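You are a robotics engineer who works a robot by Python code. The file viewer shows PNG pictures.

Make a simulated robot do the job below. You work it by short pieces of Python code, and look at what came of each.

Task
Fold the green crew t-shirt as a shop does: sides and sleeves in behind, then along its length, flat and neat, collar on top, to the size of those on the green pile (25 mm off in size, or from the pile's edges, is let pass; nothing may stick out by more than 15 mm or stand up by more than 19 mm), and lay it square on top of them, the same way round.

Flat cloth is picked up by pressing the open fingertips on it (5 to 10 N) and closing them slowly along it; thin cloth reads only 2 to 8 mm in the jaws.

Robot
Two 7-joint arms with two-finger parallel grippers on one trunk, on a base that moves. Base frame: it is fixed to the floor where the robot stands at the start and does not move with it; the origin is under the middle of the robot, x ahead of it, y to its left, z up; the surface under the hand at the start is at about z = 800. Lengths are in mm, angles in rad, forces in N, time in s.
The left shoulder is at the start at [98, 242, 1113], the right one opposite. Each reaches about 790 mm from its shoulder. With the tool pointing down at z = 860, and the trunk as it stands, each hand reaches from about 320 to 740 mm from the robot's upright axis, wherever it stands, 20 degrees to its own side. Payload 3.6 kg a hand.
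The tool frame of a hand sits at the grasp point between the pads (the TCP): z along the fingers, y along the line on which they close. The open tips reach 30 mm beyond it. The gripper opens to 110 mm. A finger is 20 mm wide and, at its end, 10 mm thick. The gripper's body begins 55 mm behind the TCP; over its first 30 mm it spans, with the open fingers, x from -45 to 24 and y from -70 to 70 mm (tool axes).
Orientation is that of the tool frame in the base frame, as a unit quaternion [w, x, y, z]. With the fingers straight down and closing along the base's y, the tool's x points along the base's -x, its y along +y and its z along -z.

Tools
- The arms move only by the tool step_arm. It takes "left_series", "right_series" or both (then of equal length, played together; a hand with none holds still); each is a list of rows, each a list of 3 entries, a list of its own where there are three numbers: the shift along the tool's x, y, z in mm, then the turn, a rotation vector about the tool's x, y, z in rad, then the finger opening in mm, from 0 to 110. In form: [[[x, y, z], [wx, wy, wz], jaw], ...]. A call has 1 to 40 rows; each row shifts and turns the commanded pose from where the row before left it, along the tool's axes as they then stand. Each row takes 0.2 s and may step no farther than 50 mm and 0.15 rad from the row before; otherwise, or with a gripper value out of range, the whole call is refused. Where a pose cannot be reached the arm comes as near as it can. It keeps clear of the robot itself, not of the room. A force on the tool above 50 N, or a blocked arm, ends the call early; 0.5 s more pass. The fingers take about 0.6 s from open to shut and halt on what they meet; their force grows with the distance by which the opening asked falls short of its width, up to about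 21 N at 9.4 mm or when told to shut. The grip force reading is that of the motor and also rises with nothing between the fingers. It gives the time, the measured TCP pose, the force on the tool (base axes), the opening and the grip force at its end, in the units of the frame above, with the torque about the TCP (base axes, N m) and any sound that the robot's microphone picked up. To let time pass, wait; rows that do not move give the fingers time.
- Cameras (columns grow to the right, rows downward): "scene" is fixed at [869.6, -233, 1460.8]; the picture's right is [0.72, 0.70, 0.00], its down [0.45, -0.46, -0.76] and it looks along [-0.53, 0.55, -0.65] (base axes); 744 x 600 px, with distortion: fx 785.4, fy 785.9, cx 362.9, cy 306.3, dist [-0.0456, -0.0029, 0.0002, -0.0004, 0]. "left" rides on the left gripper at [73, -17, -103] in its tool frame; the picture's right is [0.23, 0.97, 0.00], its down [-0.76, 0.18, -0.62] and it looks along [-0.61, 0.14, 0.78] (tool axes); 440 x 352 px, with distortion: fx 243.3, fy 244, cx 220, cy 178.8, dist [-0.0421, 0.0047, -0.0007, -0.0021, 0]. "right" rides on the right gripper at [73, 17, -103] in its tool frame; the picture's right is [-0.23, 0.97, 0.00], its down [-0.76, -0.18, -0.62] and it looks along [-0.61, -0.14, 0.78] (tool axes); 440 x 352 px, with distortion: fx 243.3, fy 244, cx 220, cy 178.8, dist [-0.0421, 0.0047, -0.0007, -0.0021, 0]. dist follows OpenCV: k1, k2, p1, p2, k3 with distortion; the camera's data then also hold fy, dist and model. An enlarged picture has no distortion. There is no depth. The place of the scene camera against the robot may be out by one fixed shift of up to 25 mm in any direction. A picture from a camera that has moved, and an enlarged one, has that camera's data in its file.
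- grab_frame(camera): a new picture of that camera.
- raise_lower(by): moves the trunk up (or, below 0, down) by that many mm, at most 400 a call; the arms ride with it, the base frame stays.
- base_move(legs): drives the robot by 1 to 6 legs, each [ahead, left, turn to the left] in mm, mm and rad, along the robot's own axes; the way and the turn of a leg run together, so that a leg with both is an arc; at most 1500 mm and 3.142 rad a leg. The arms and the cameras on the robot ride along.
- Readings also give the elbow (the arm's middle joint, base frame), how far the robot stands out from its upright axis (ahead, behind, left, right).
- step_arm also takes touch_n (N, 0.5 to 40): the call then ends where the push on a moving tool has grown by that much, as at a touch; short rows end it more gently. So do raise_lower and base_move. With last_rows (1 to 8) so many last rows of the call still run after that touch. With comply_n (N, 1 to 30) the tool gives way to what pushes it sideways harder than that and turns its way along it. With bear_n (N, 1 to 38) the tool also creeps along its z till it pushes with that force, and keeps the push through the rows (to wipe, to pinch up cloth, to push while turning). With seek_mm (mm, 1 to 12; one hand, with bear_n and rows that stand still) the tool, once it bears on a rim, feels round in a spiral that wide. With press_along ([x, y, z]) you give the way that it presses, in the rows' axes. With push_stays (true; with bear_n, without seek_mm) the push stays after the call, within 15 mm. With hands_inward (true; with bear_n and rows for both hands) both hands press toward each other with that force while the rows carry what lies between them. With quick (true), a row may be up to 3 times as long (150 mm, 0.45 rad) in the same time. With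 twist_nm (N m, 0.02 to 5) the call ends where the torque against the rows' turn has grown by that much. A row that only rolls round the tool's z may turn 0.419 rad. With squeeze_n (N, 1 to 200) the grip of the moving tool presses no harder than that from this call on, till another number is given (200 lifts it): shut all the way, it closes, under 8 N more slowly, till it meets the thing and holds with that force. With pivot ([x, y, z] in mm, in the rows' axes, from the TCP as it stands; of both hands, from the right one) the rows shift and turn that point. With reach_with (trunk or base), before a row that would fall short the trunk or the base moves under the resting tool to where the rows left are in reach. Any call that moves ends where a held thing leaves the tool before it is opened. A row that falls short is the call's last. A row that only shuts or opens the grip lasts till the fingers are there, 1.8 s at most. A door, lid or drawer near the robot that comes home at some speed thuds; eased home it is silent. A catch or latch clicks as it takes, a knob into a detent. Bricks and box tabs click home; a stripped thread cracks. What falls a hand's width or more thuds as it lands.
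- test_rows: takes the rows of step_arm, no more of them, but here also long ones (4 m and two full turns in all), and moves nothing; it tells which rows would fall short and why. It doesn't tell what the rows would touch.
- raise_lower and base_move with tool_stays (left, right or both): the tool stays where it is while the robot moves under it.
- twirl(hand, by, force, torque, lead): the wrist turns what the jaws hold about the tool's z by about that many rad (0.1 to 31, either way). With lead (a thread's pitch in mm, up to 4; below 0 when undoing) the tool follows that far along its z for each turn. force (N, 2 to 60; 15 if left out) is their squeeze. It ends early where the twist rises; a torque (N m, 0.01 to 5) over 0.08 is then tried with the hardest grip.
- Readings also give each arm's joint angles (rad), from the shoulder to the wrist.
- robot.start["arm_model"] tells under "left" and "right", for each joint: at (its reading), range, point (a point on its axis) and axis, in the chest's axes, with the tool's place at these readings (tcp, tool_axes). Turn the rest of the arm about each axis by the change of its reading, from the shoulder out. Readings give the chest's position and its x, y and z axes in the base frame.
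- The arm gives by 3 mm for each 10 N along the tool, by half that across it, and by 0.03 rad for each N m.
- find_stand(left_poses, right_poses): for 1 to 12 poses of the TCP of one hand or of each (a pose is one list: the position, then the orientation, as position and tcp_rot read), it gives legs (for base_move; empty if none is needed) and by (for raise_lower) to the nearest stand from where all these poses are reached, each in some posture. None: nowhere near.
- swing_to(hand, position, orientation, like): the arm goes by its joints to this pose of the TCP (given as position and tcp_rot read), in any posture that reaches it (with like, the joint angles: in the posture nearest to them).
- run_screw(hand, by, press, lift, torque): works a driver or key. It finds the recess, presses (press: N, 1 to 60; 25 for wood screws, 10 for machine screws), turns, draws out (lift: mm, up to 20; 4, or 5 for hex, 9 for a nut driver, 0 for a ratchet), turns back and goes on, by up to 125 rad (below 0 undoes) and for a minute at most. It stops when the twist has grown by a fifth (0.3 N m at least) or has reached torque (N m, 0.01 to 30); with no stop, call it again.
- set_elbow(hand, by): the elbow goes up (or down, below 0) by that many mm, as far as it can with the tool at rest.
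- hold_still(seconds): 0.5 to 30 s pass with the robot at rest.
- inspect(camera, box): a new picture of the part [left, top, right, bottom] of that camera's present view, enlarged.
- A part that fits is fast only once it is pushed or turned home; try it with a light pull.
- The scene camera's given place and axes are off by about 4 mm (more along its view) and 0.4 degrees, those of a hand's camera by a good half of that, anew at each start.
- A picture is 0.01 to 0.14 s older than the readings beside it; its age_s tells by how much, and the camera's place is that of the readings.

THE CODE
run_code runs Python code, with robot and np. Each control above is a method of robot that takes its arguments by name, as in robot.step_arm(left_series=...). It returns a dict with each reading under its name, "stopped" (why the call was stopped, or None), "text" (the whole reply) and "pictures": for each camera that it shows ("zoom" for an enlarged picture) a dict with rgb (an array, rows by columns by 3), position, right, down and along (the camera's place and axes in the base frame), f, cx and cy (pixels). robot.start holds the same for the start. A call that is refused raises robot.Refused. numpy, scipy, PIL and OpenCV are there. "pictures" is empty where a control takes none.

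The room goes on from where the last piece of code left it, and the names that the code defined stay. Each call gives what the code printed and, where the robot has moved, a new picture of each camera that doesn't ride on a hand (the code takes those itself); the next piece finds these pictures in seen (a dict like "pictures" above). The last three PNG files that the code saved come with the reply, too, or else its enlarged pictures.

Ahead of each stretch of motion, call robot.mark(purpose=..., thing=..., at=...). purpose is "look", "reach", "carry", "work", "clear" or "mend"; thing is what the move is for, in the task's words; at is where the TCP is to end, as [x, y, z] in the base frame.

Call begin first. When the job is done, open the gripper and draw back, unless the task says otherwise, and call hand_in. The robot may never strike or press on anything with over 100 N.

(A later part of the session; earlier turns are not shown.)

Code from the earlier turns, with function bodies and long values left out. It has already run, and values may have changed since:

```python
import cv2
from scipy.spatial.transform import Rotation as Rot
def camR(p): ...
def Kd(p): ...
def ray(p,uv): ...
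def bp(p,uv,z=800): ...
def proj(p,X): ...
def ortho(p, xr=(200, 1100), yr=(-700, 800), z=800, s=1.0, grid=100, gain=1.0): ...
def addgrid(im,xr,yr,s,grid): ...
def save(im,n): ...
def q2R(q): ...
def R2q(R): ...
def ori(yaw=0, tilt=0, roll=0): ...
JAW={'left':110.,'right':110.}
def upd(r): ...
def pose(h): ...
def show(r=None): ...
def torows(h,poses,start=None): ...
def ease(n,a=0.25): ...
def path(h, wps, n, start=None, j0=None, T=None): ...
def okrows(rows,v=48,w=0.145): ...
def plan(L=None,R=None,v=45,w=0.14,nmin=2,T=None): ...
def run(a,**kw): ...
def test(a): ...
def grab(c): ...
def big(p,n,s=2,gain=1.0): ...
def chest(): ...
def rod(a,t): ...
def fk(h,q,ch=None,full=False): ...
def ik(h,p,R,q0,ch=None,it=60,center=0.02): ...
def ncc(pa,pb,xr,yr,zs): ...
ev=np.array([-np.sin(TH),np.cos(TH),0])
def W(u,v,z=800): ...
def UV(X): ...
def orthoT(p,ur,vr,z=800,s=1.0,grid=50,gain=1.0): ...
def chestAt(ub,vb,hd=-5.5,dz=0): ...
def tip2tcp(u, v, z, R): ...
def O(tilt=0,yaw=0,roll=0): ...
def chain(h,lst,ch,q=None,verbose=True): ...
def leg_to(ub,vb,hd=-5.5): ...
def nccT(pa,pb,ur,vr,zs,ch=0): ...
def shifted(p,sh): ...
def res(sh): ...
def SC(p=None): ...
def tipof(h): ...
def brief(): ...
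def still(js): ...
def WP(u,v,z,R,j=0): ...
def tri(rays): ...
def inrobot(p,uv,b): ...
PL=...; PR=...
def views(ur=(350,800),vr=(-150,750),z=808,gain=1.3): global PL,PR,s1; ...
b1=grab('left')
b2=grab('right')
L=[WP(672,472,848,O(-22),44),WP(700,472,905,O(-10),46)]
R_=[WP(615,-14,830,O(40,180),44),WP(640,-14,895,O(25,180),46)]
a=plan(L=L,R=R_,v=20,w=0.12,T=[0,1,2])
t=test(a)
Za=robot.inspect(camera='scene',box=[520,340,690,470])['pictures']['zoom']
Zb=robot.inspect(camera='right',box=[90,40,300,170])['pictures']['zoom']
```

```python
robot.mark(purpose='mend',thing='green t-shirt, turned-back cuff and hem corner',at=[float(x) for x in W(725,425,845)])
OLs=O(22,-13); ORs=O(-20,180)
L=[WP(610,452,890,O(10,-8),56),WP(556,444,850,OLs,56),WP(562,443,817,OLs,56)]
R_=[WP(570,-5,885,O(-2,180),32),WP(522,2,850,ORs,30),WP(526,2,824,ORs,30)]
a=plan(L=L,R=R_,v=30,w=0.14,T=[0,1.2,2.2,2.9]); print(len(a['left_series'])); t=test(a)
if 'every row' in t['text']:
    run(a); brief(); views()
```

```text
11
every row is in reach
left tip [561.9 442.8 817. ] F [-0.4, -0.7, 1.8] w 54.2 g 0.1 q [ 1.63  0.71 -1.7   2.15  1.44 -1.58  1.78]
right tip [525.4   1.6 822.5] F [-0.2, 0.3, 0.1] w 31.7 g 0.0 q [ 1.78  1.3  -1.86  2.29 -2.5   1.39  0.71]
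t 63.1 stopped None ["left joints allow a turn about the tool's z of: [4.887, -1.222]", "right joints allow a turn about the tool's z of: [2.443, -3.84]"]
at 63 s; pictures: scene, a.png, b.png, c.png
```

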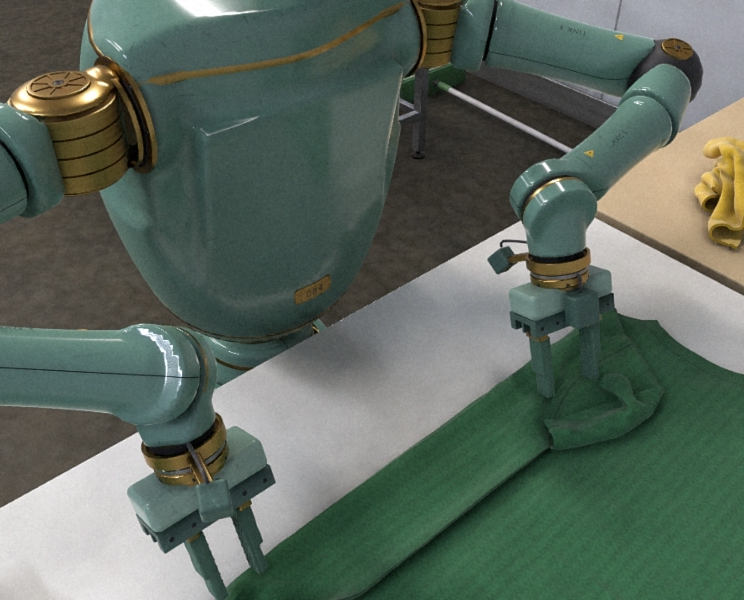

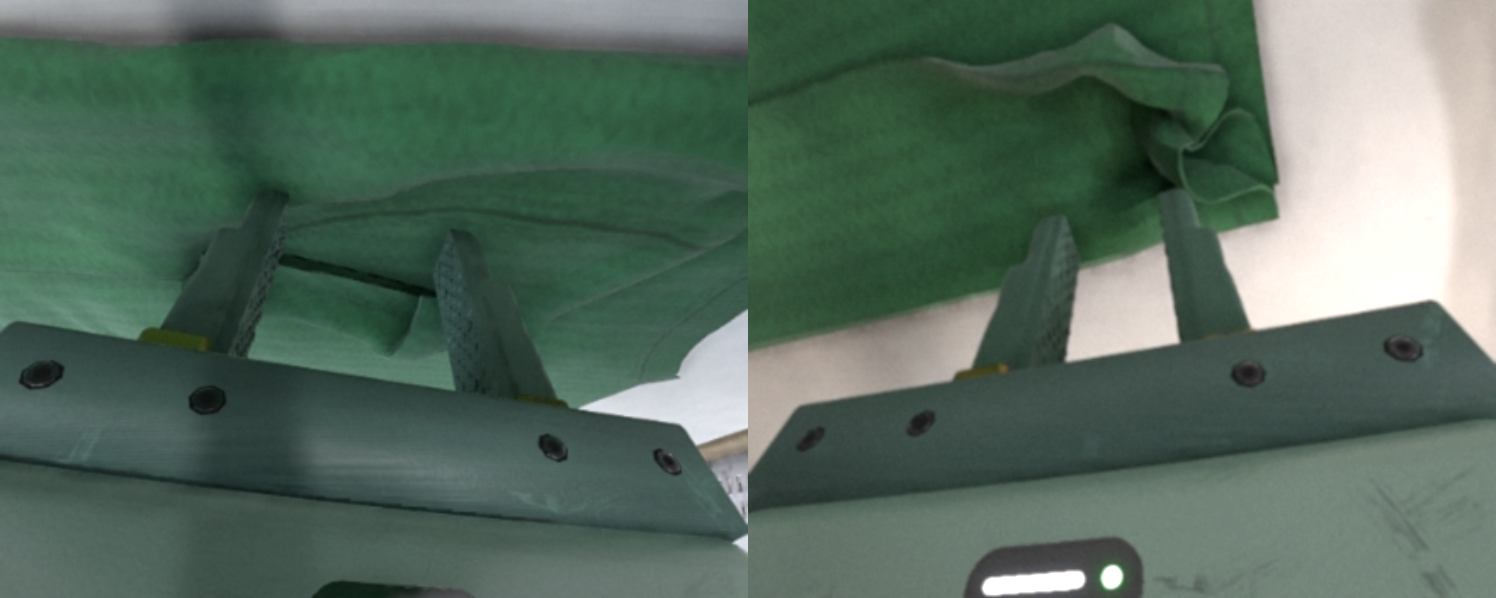

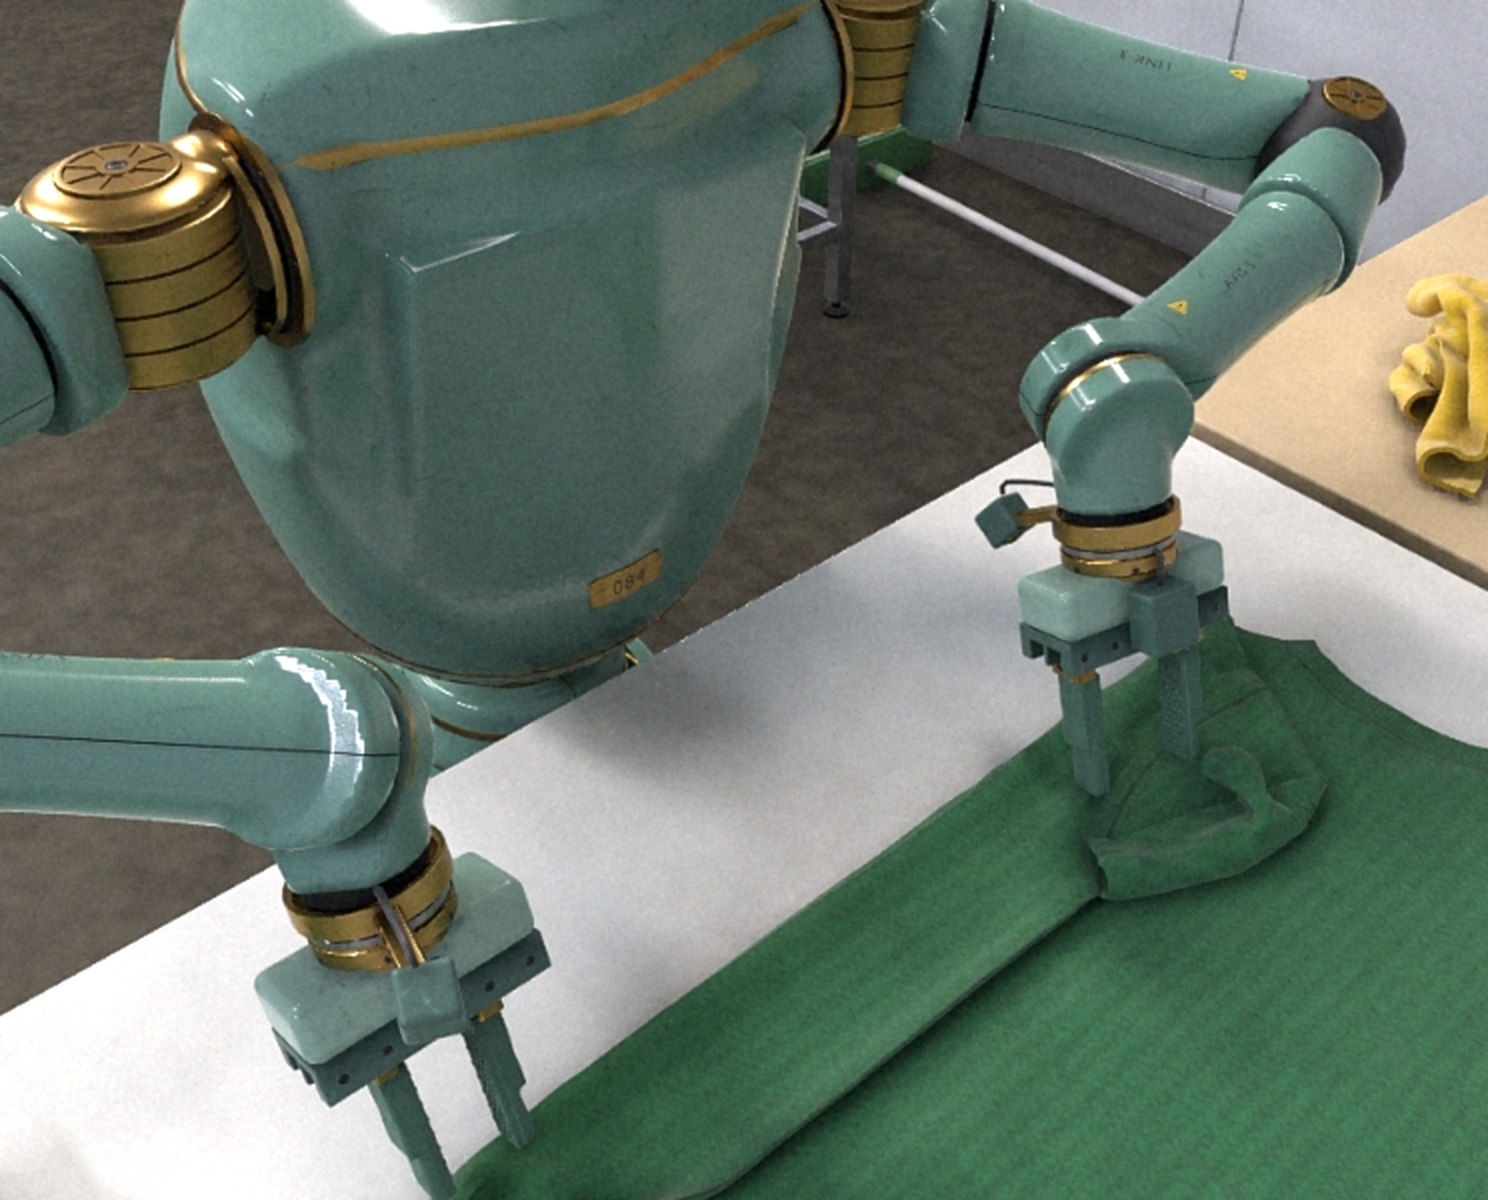

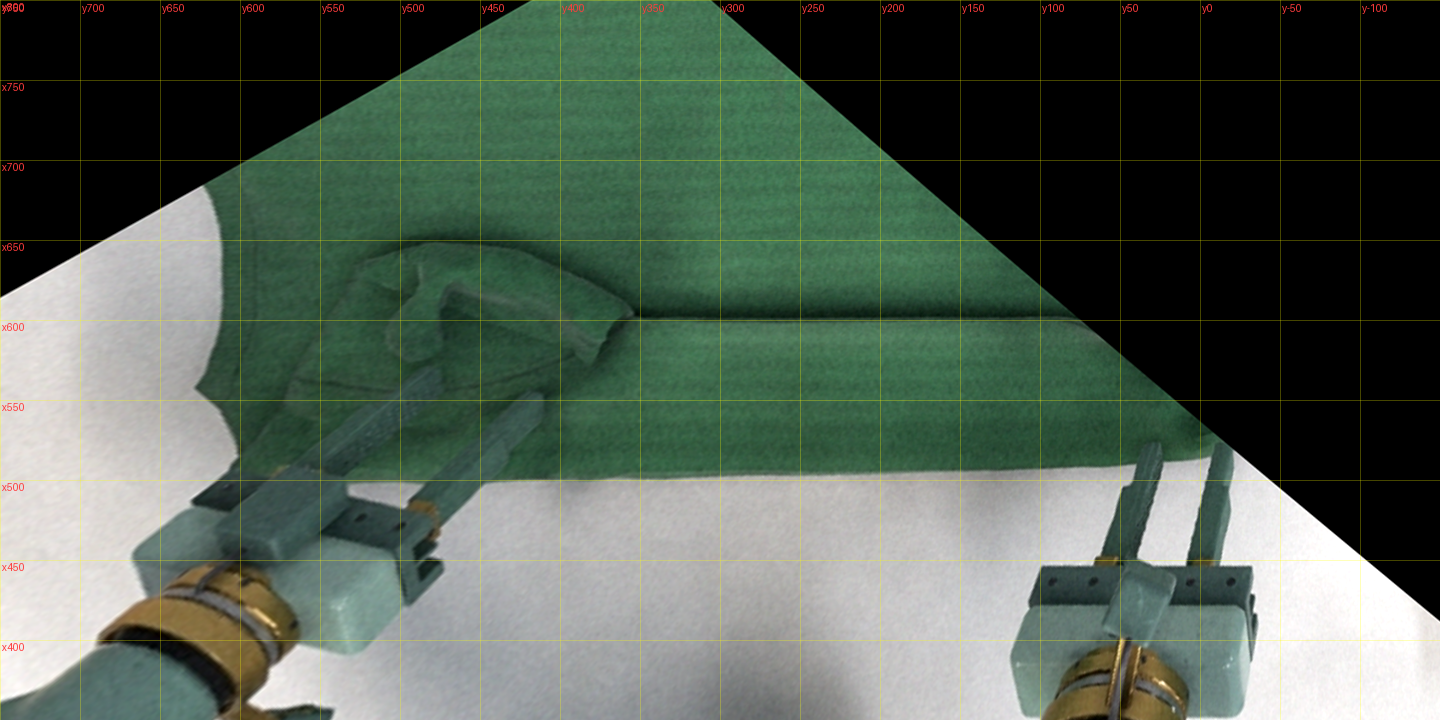

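```python
L=[WP(595,441,812,OLs,56),WP(660,436,811,OLs,56),WP(735,428,811,OLs,56),WP(755,428,860,O(15,-10),56)]
R_=[WP(556,-8,811,ORs,30),WP(595,-17,807,ORs,30),WP(640,-27,807,ORs,30),WP(652,-28,860,O(-10,180),30)]
a=plan(L=L,R=R_,v=14,w=0.14,T=[0,0.6,1.6,2.8,3.5]); print(len(a['left_series'])); t=test(a)
if 'every row' in t['text']:
    run(a); brief(); views()
```

```text
22
every row is in reach
left tip [754.6 427.4 860.6] F [0.0, -0.7, 1.0] w 54.2 g 0.0 q [ 1.7   0.31 -1.52  1.1   1.8  -1.59  1.12]
right tip [651.7 -28.3 860.5] F [-0.1, 0.3, -0.1] w 30.7 g 0.1 q [ 1.89  0.99 -1.82  1.62 -2.06  1.49  0.21]
t 67.9 stopped None ["left joints allow a turn about the tool's z of: [4.014, -1.92]", "right joints allow a turn about the tool's z of: [3.142, -3.316]"]
at 68 s; pictures: scene, a.png, b.png, c.png
```

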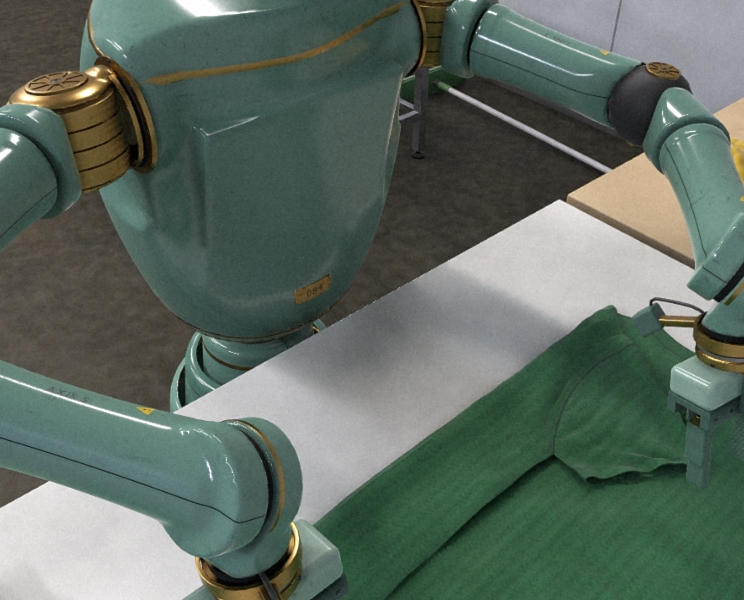

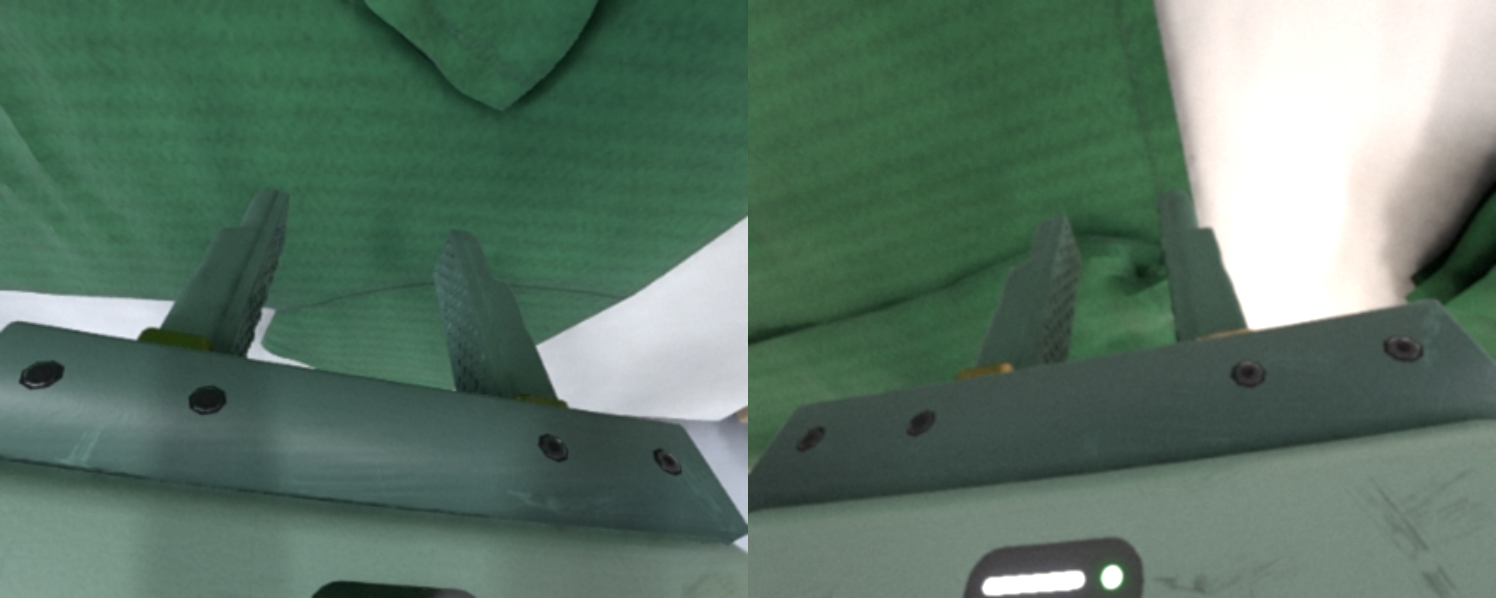

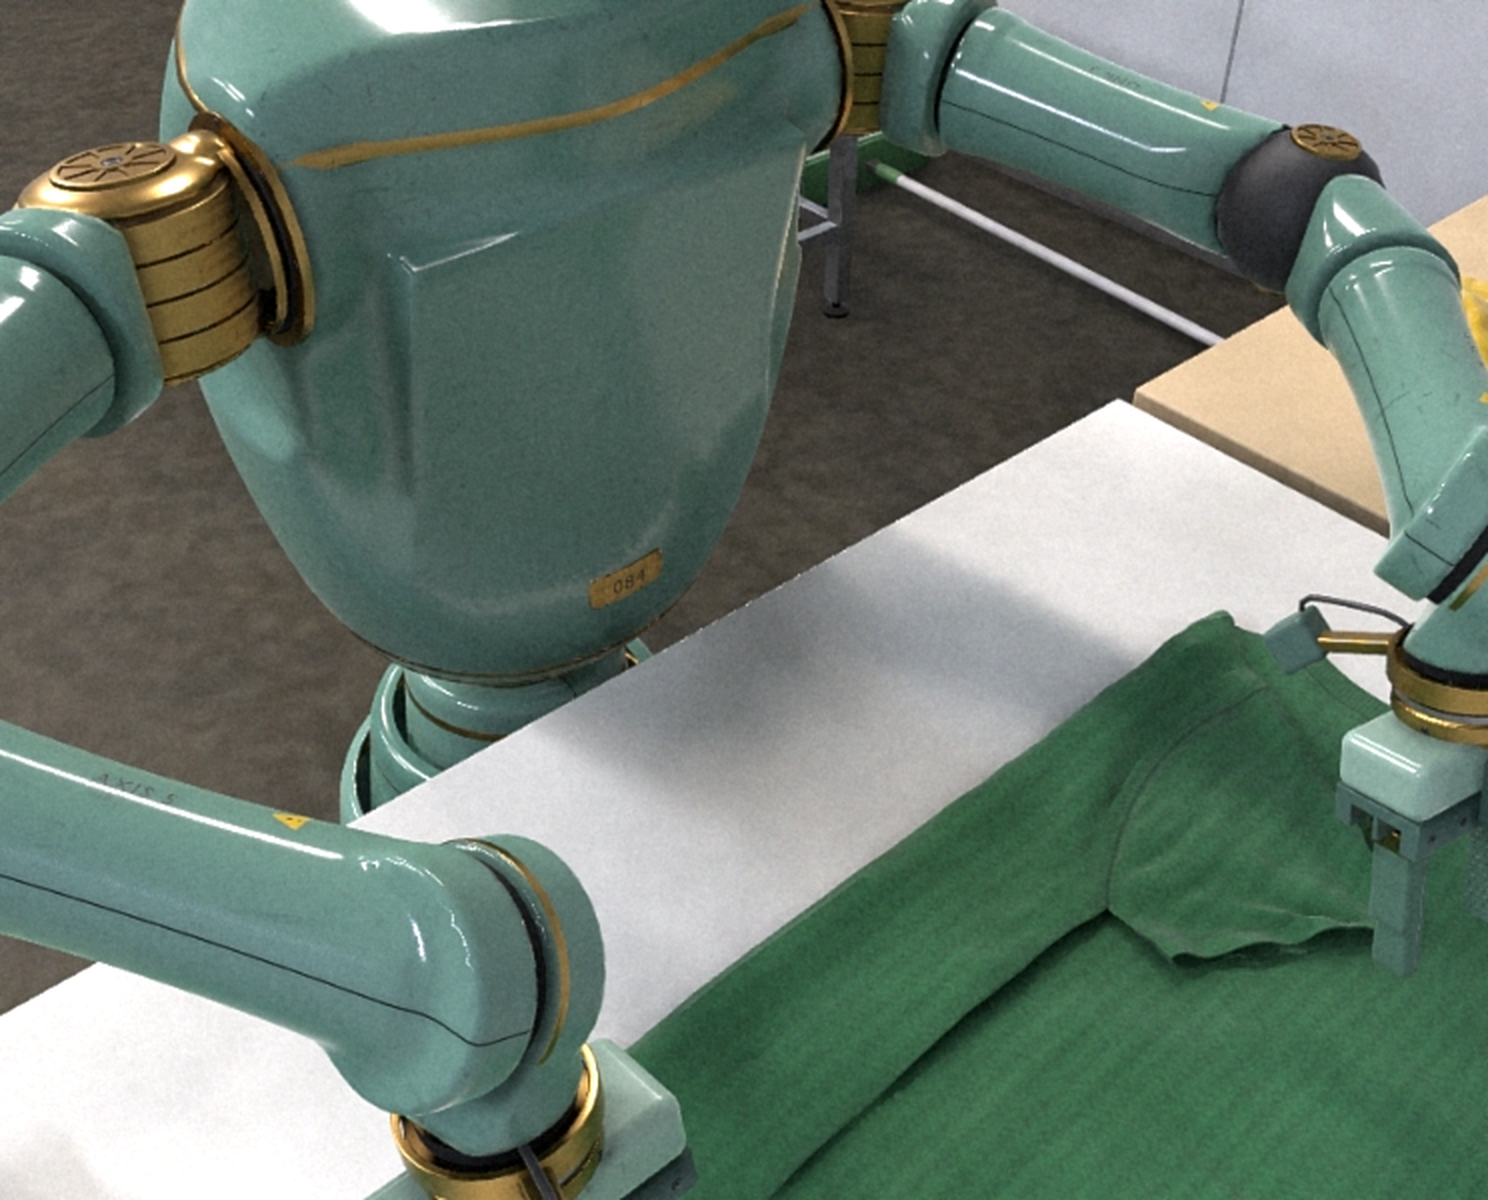

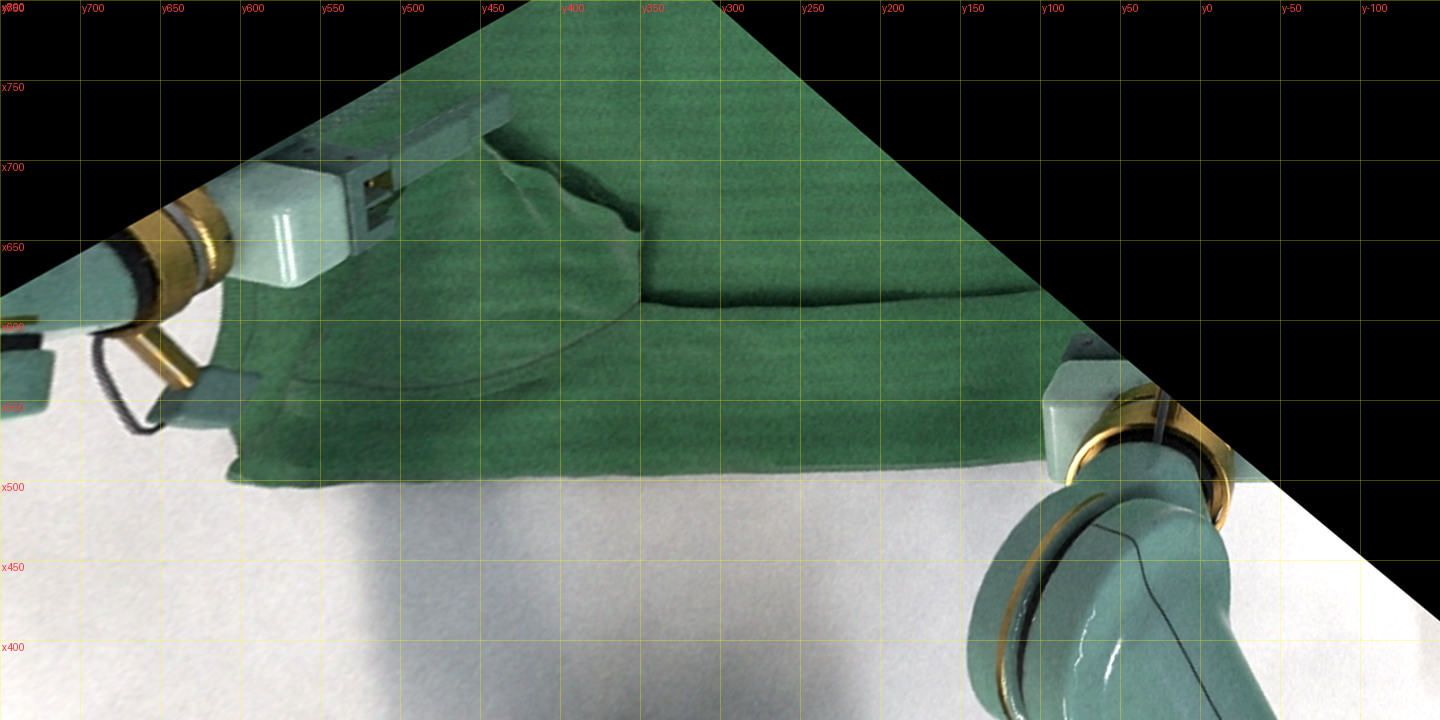

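```python
print(UV(bp(PL,np.array([[275,310],[263,345],[630,296],[502,110]])/1.7,803)))
robot.mark(purpose='reach',thing='green t-shirt, folded near edge',at=[float(x) for x in W(518,500,835)])
OLd=O(-8); ORd=O(8,180)
L=[WP(600,480,880,O(0,-3),100),WP(520,497,850,OLd,100)]
R_=[WP(590,10,880,O(2,180),100),WP(540,32,850,ORd,100)]
a=plan(L=L,R=R_,v=40,w=0.14,T=[0,1.5,2.5]); print(len(a['left_series'])); t=test(a)
if 'every row' in t['text']:
    run(a); brief(); views()
    save(np.hstack([orthoT(PL,(430,680),(380,650),808,2.5,gain=1.4),orthoT(PR,(430,680),(-100,170),805,2.5,gain=1.4)]),'c.png')
```

```text
[[895.1 358.4 803. ]
 [946.  341.  803. ]
 [848.8 589.8 803. ]
 [738.4 475.2 803. ]]
9
every row is in reach
left tip [520.2 497.4 850.3] F [0.8, 0.3, -0.6] w 98.2 g 0.1 q [ 1.81  0.77 -1.75  1.98  2.2  -1.78  1.75]
right tip [540.2  32.8 849.9] F [0.0, -0.3, 0.1] w 100.1 g 0.0 q [ 1.9   0.98 -1.86  1.9  -2.01  1.75  0.35]
t 70.3 stopped None ["left joints allow a turn about the tool's z of: [5.411, -1.745]", "right joints allow a turn about the tool's z of: [3.142, -3.316]"]
at 70 s; pictures: scene, a.png, b.png, c.png
```

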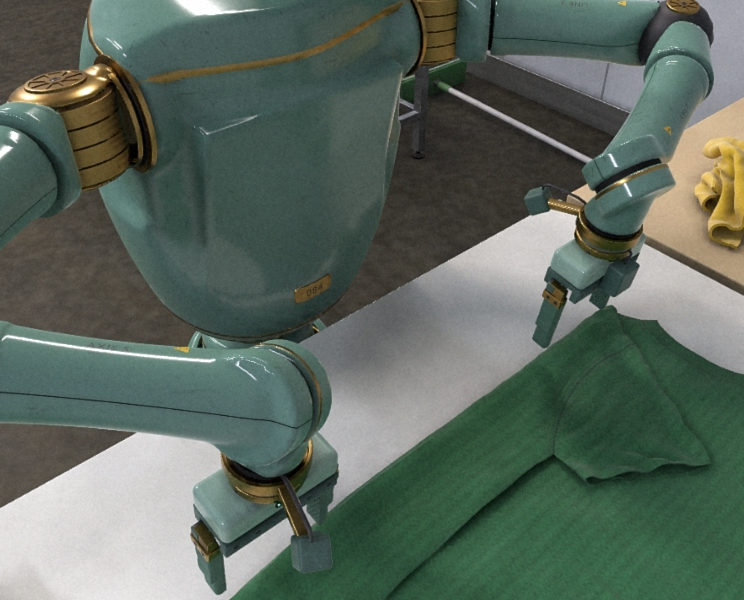

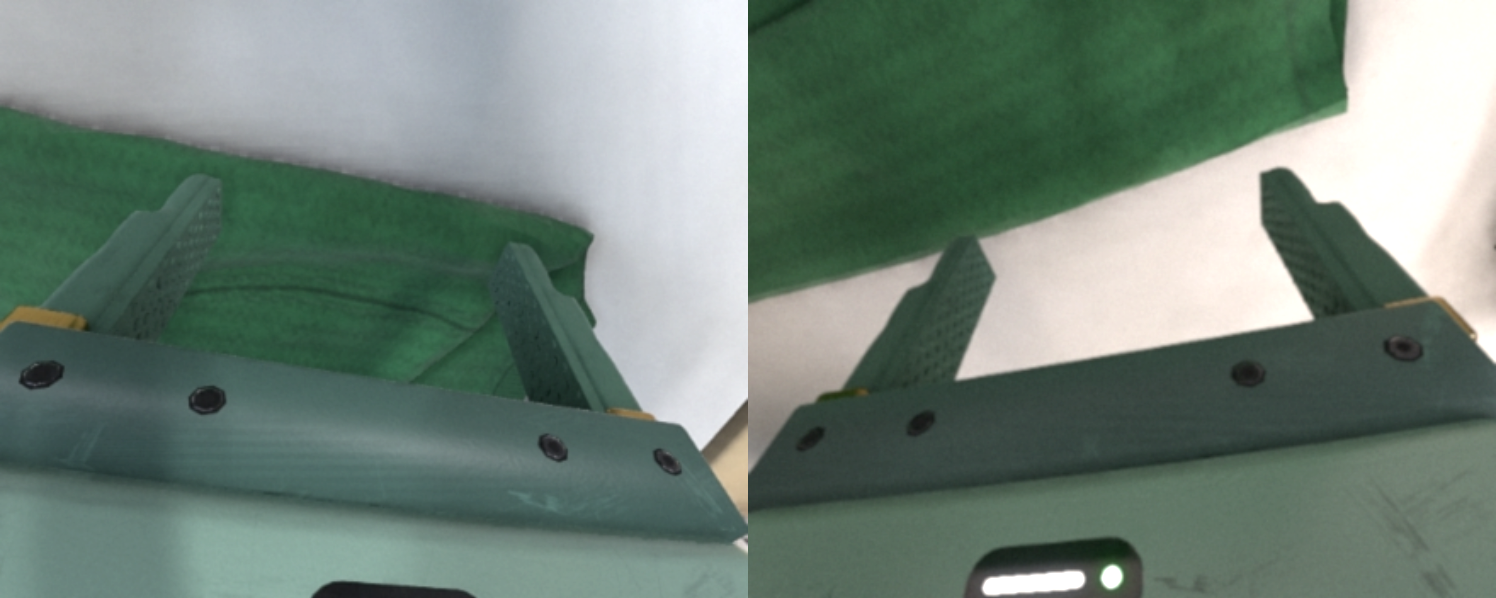

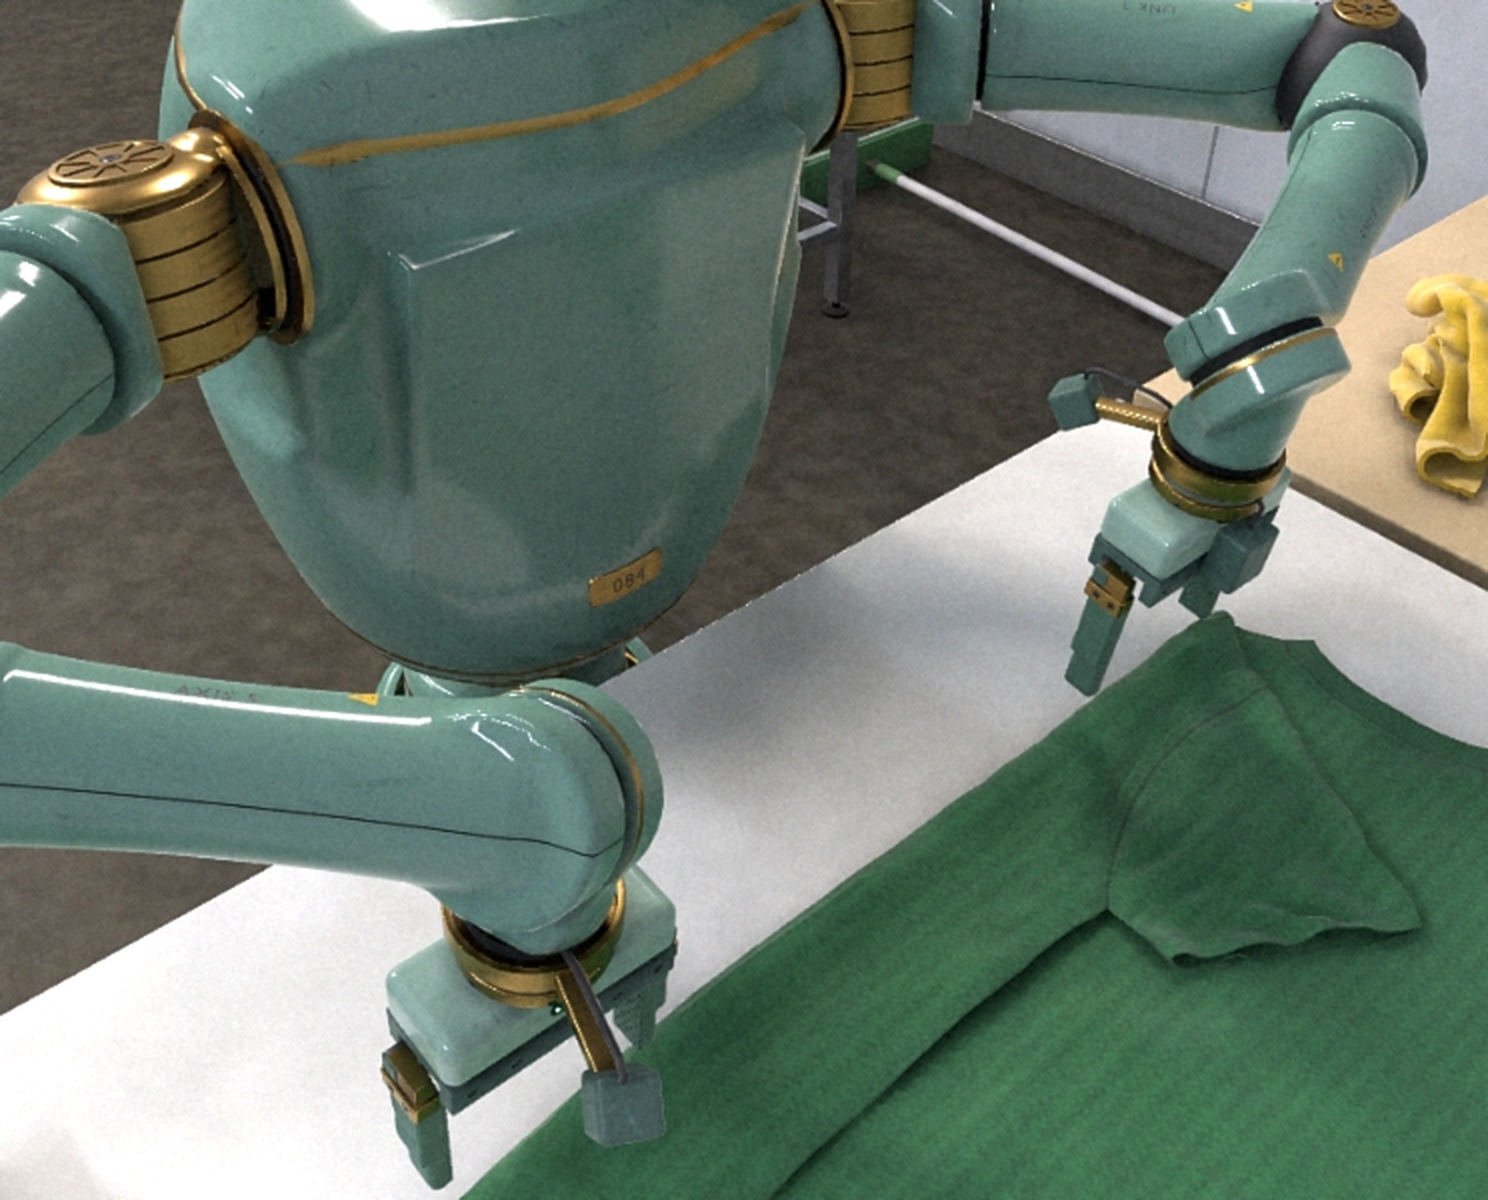

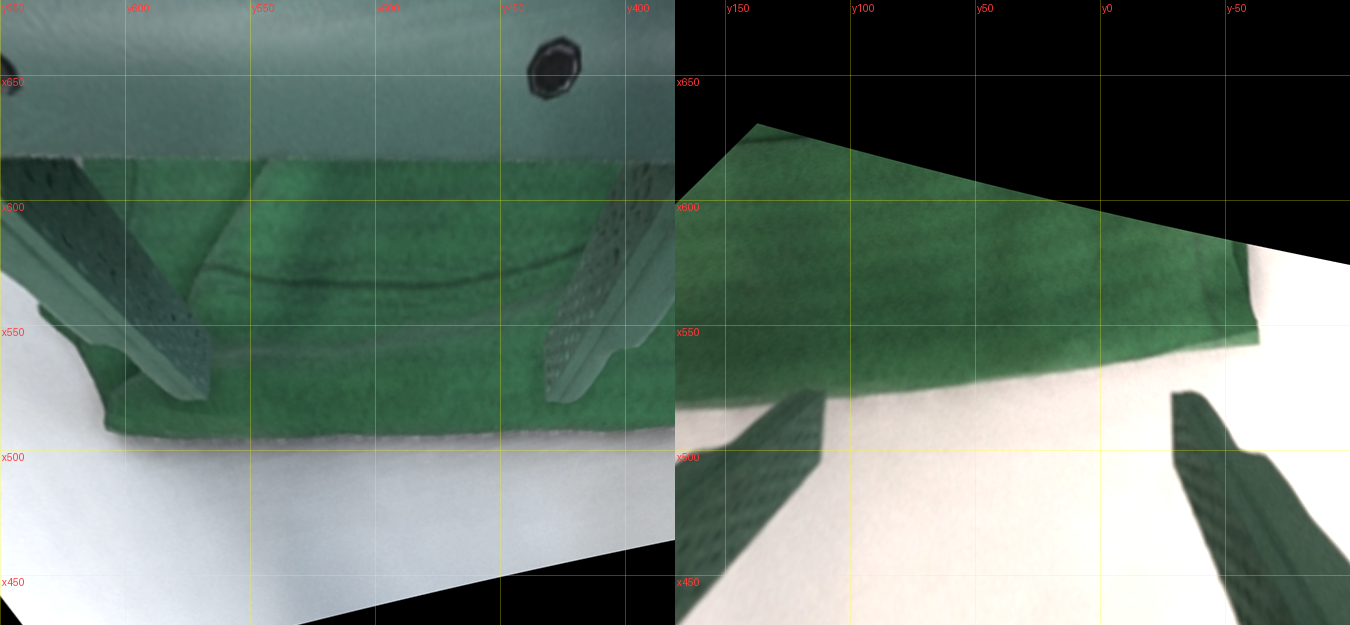

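```python
ORd=O(8,186)
a=plan(L=[WP(520,497,812,OLd,100)],R=[WP(544,48,808,ORd,100)],v=14); run(a)
S0=SC()
robot.mark(purpose='work',thing='green t-shirt, slide it within reach',at=[float(x) for x in W(352,497,835)])
run(dict(left_series=still([100]*6),right_series=still([100]*6)),bear_n=4); brief()
def slide(dl,dr,n,tl=0,tr=0):
    a={}
    for h,d,t in [('left',dl,tl),('right',dr,tr)]:
        if d is None: continue
        p,R=pose(h); tp=tipof(h); R2=Rot.from_rotvec(-np.radians(t)*ev)*R
        a[h+'_series']=torows(h,path(h,[(tip2tcp(tp[0]+d[0],tp[1]+d[1],tp[2],R2),R2,JAW[h])],n))
    return a
a=slide((-40,0),(-43,0),6); run(a,bear_n=4); brief()
s1=SC()
def outline(p,ur,vr,z,s):
    B=orthoT(p,ur,vr,z,s,0); g=((B[...,1].astype(int)-B[...,0])>20)&((B[...,1].astype(int)-B[...,2])>14)
    cs,_=cv2.findContours(cv2.morphologyEx(g.astype(np.uint8),cv2.MORPH_OPEN,np.ones((5,5))),cv2.RETR_EXTERNAL,cv2.CHAIN_APPROX_NONE); return max(cs,key=len)
save(np.vstack([orthoT(p,(430,800),(-100,700),806,1.6,gain=1.2) for p in (S0,s1)]),'a.png')
```

```text
left tip [519.  496.8 806.5] F [1.1, -0.2, 1.5] w 97.9 g 0.5 q [ 1.71  0.76 -1.76  1.95  2.08 -1.7   1.72]
right tip [543.4  47.6 801.1] F [0.0, -0.1, 2.4] w 99.8 g 0.0 q [ 1.79  0.91 -1.88  1.85 -2.04  1.65  0.32]
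t 73.7 stopped None ["left joints allow a turn about the tool's z of: [5.236, -1.571]", "right joints allow a turn about the tool's z of: [3.142, -3.316]"]
left tip [479.3 496.7 806.7] F [1.4, 0.2, 1.4] w 97.7 g 0.2 q [ 1.71  0.81 -1.78  2.11  2.03 -1.68  1.82]
right tip [500.   47.1 801.8] F [0.6, 0.4, 1.9] w 100.1 g 0.1 q [ 1.78  1.   -1.88  2.03 -2.09  1.65  0.42]
t 75.6 stopped None ["left joints allow a turn about the tool's z of: [5.411, -1.571]", "right joints allow a turn about the tool's z of: [3.142, -3.491]"]
at 76 s; pictures: scene, a.png
```

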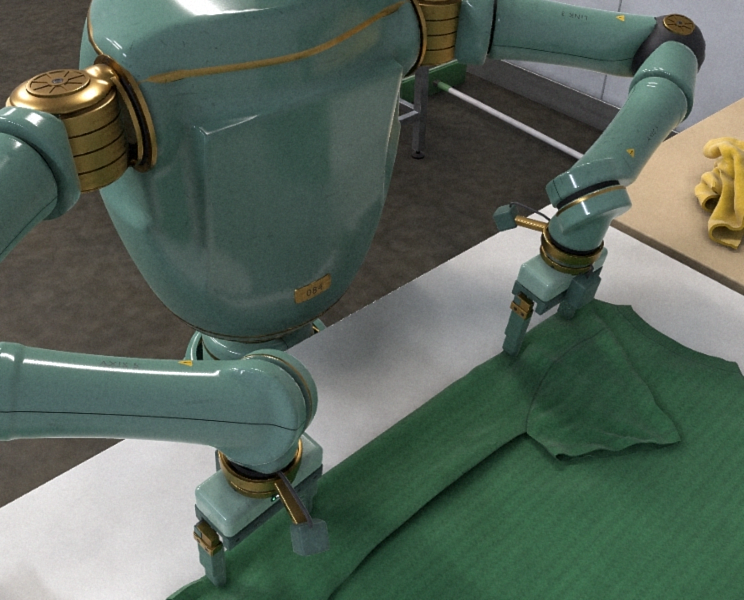

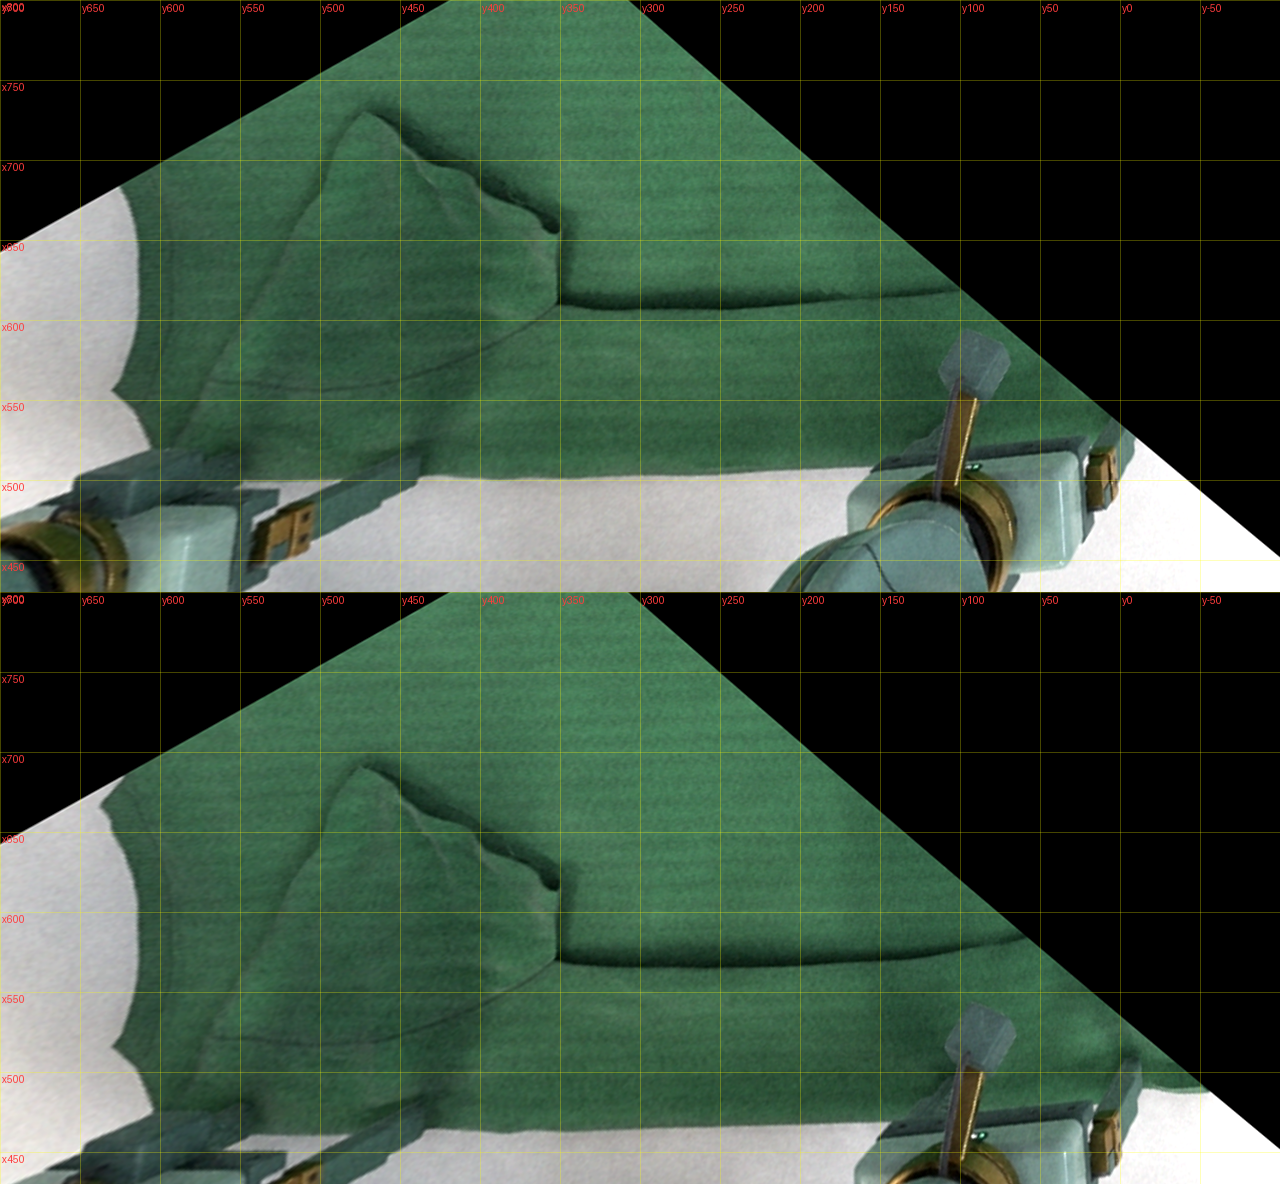

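```python
a=slide((-130,0),(-136,0),14,tl=-8,tr=-6); t=test(a)
if 'every row' in t['text']:
    run(a,bear_n=4); brief(); views((280,850),(-150,750),806)
```

```text
every row is in reach
left tip [348.1 496.1 804.2] F [1.4, 0.5, -1.3] w 100.3 g 0.0 q [ 1.68  0.88 -1.88  2.48  1.98 -1.64  2.09]
right tip [363.5  47.3 800.5] F [0.2, -0.4, 0.0] w 100.1 g 0.1 q [ 1.72  1.21 -1.92  2.46 -2.21  1.71  0.62]
t 78.9 stopped None ["left joints allow a turn about the tool's z of: [5.76, -1.047]", "right joints allow a turn about the tool's z of: [2.443, -3.665]"]
at 79 s; pictures: scene, a.png, b.png, c.png
```

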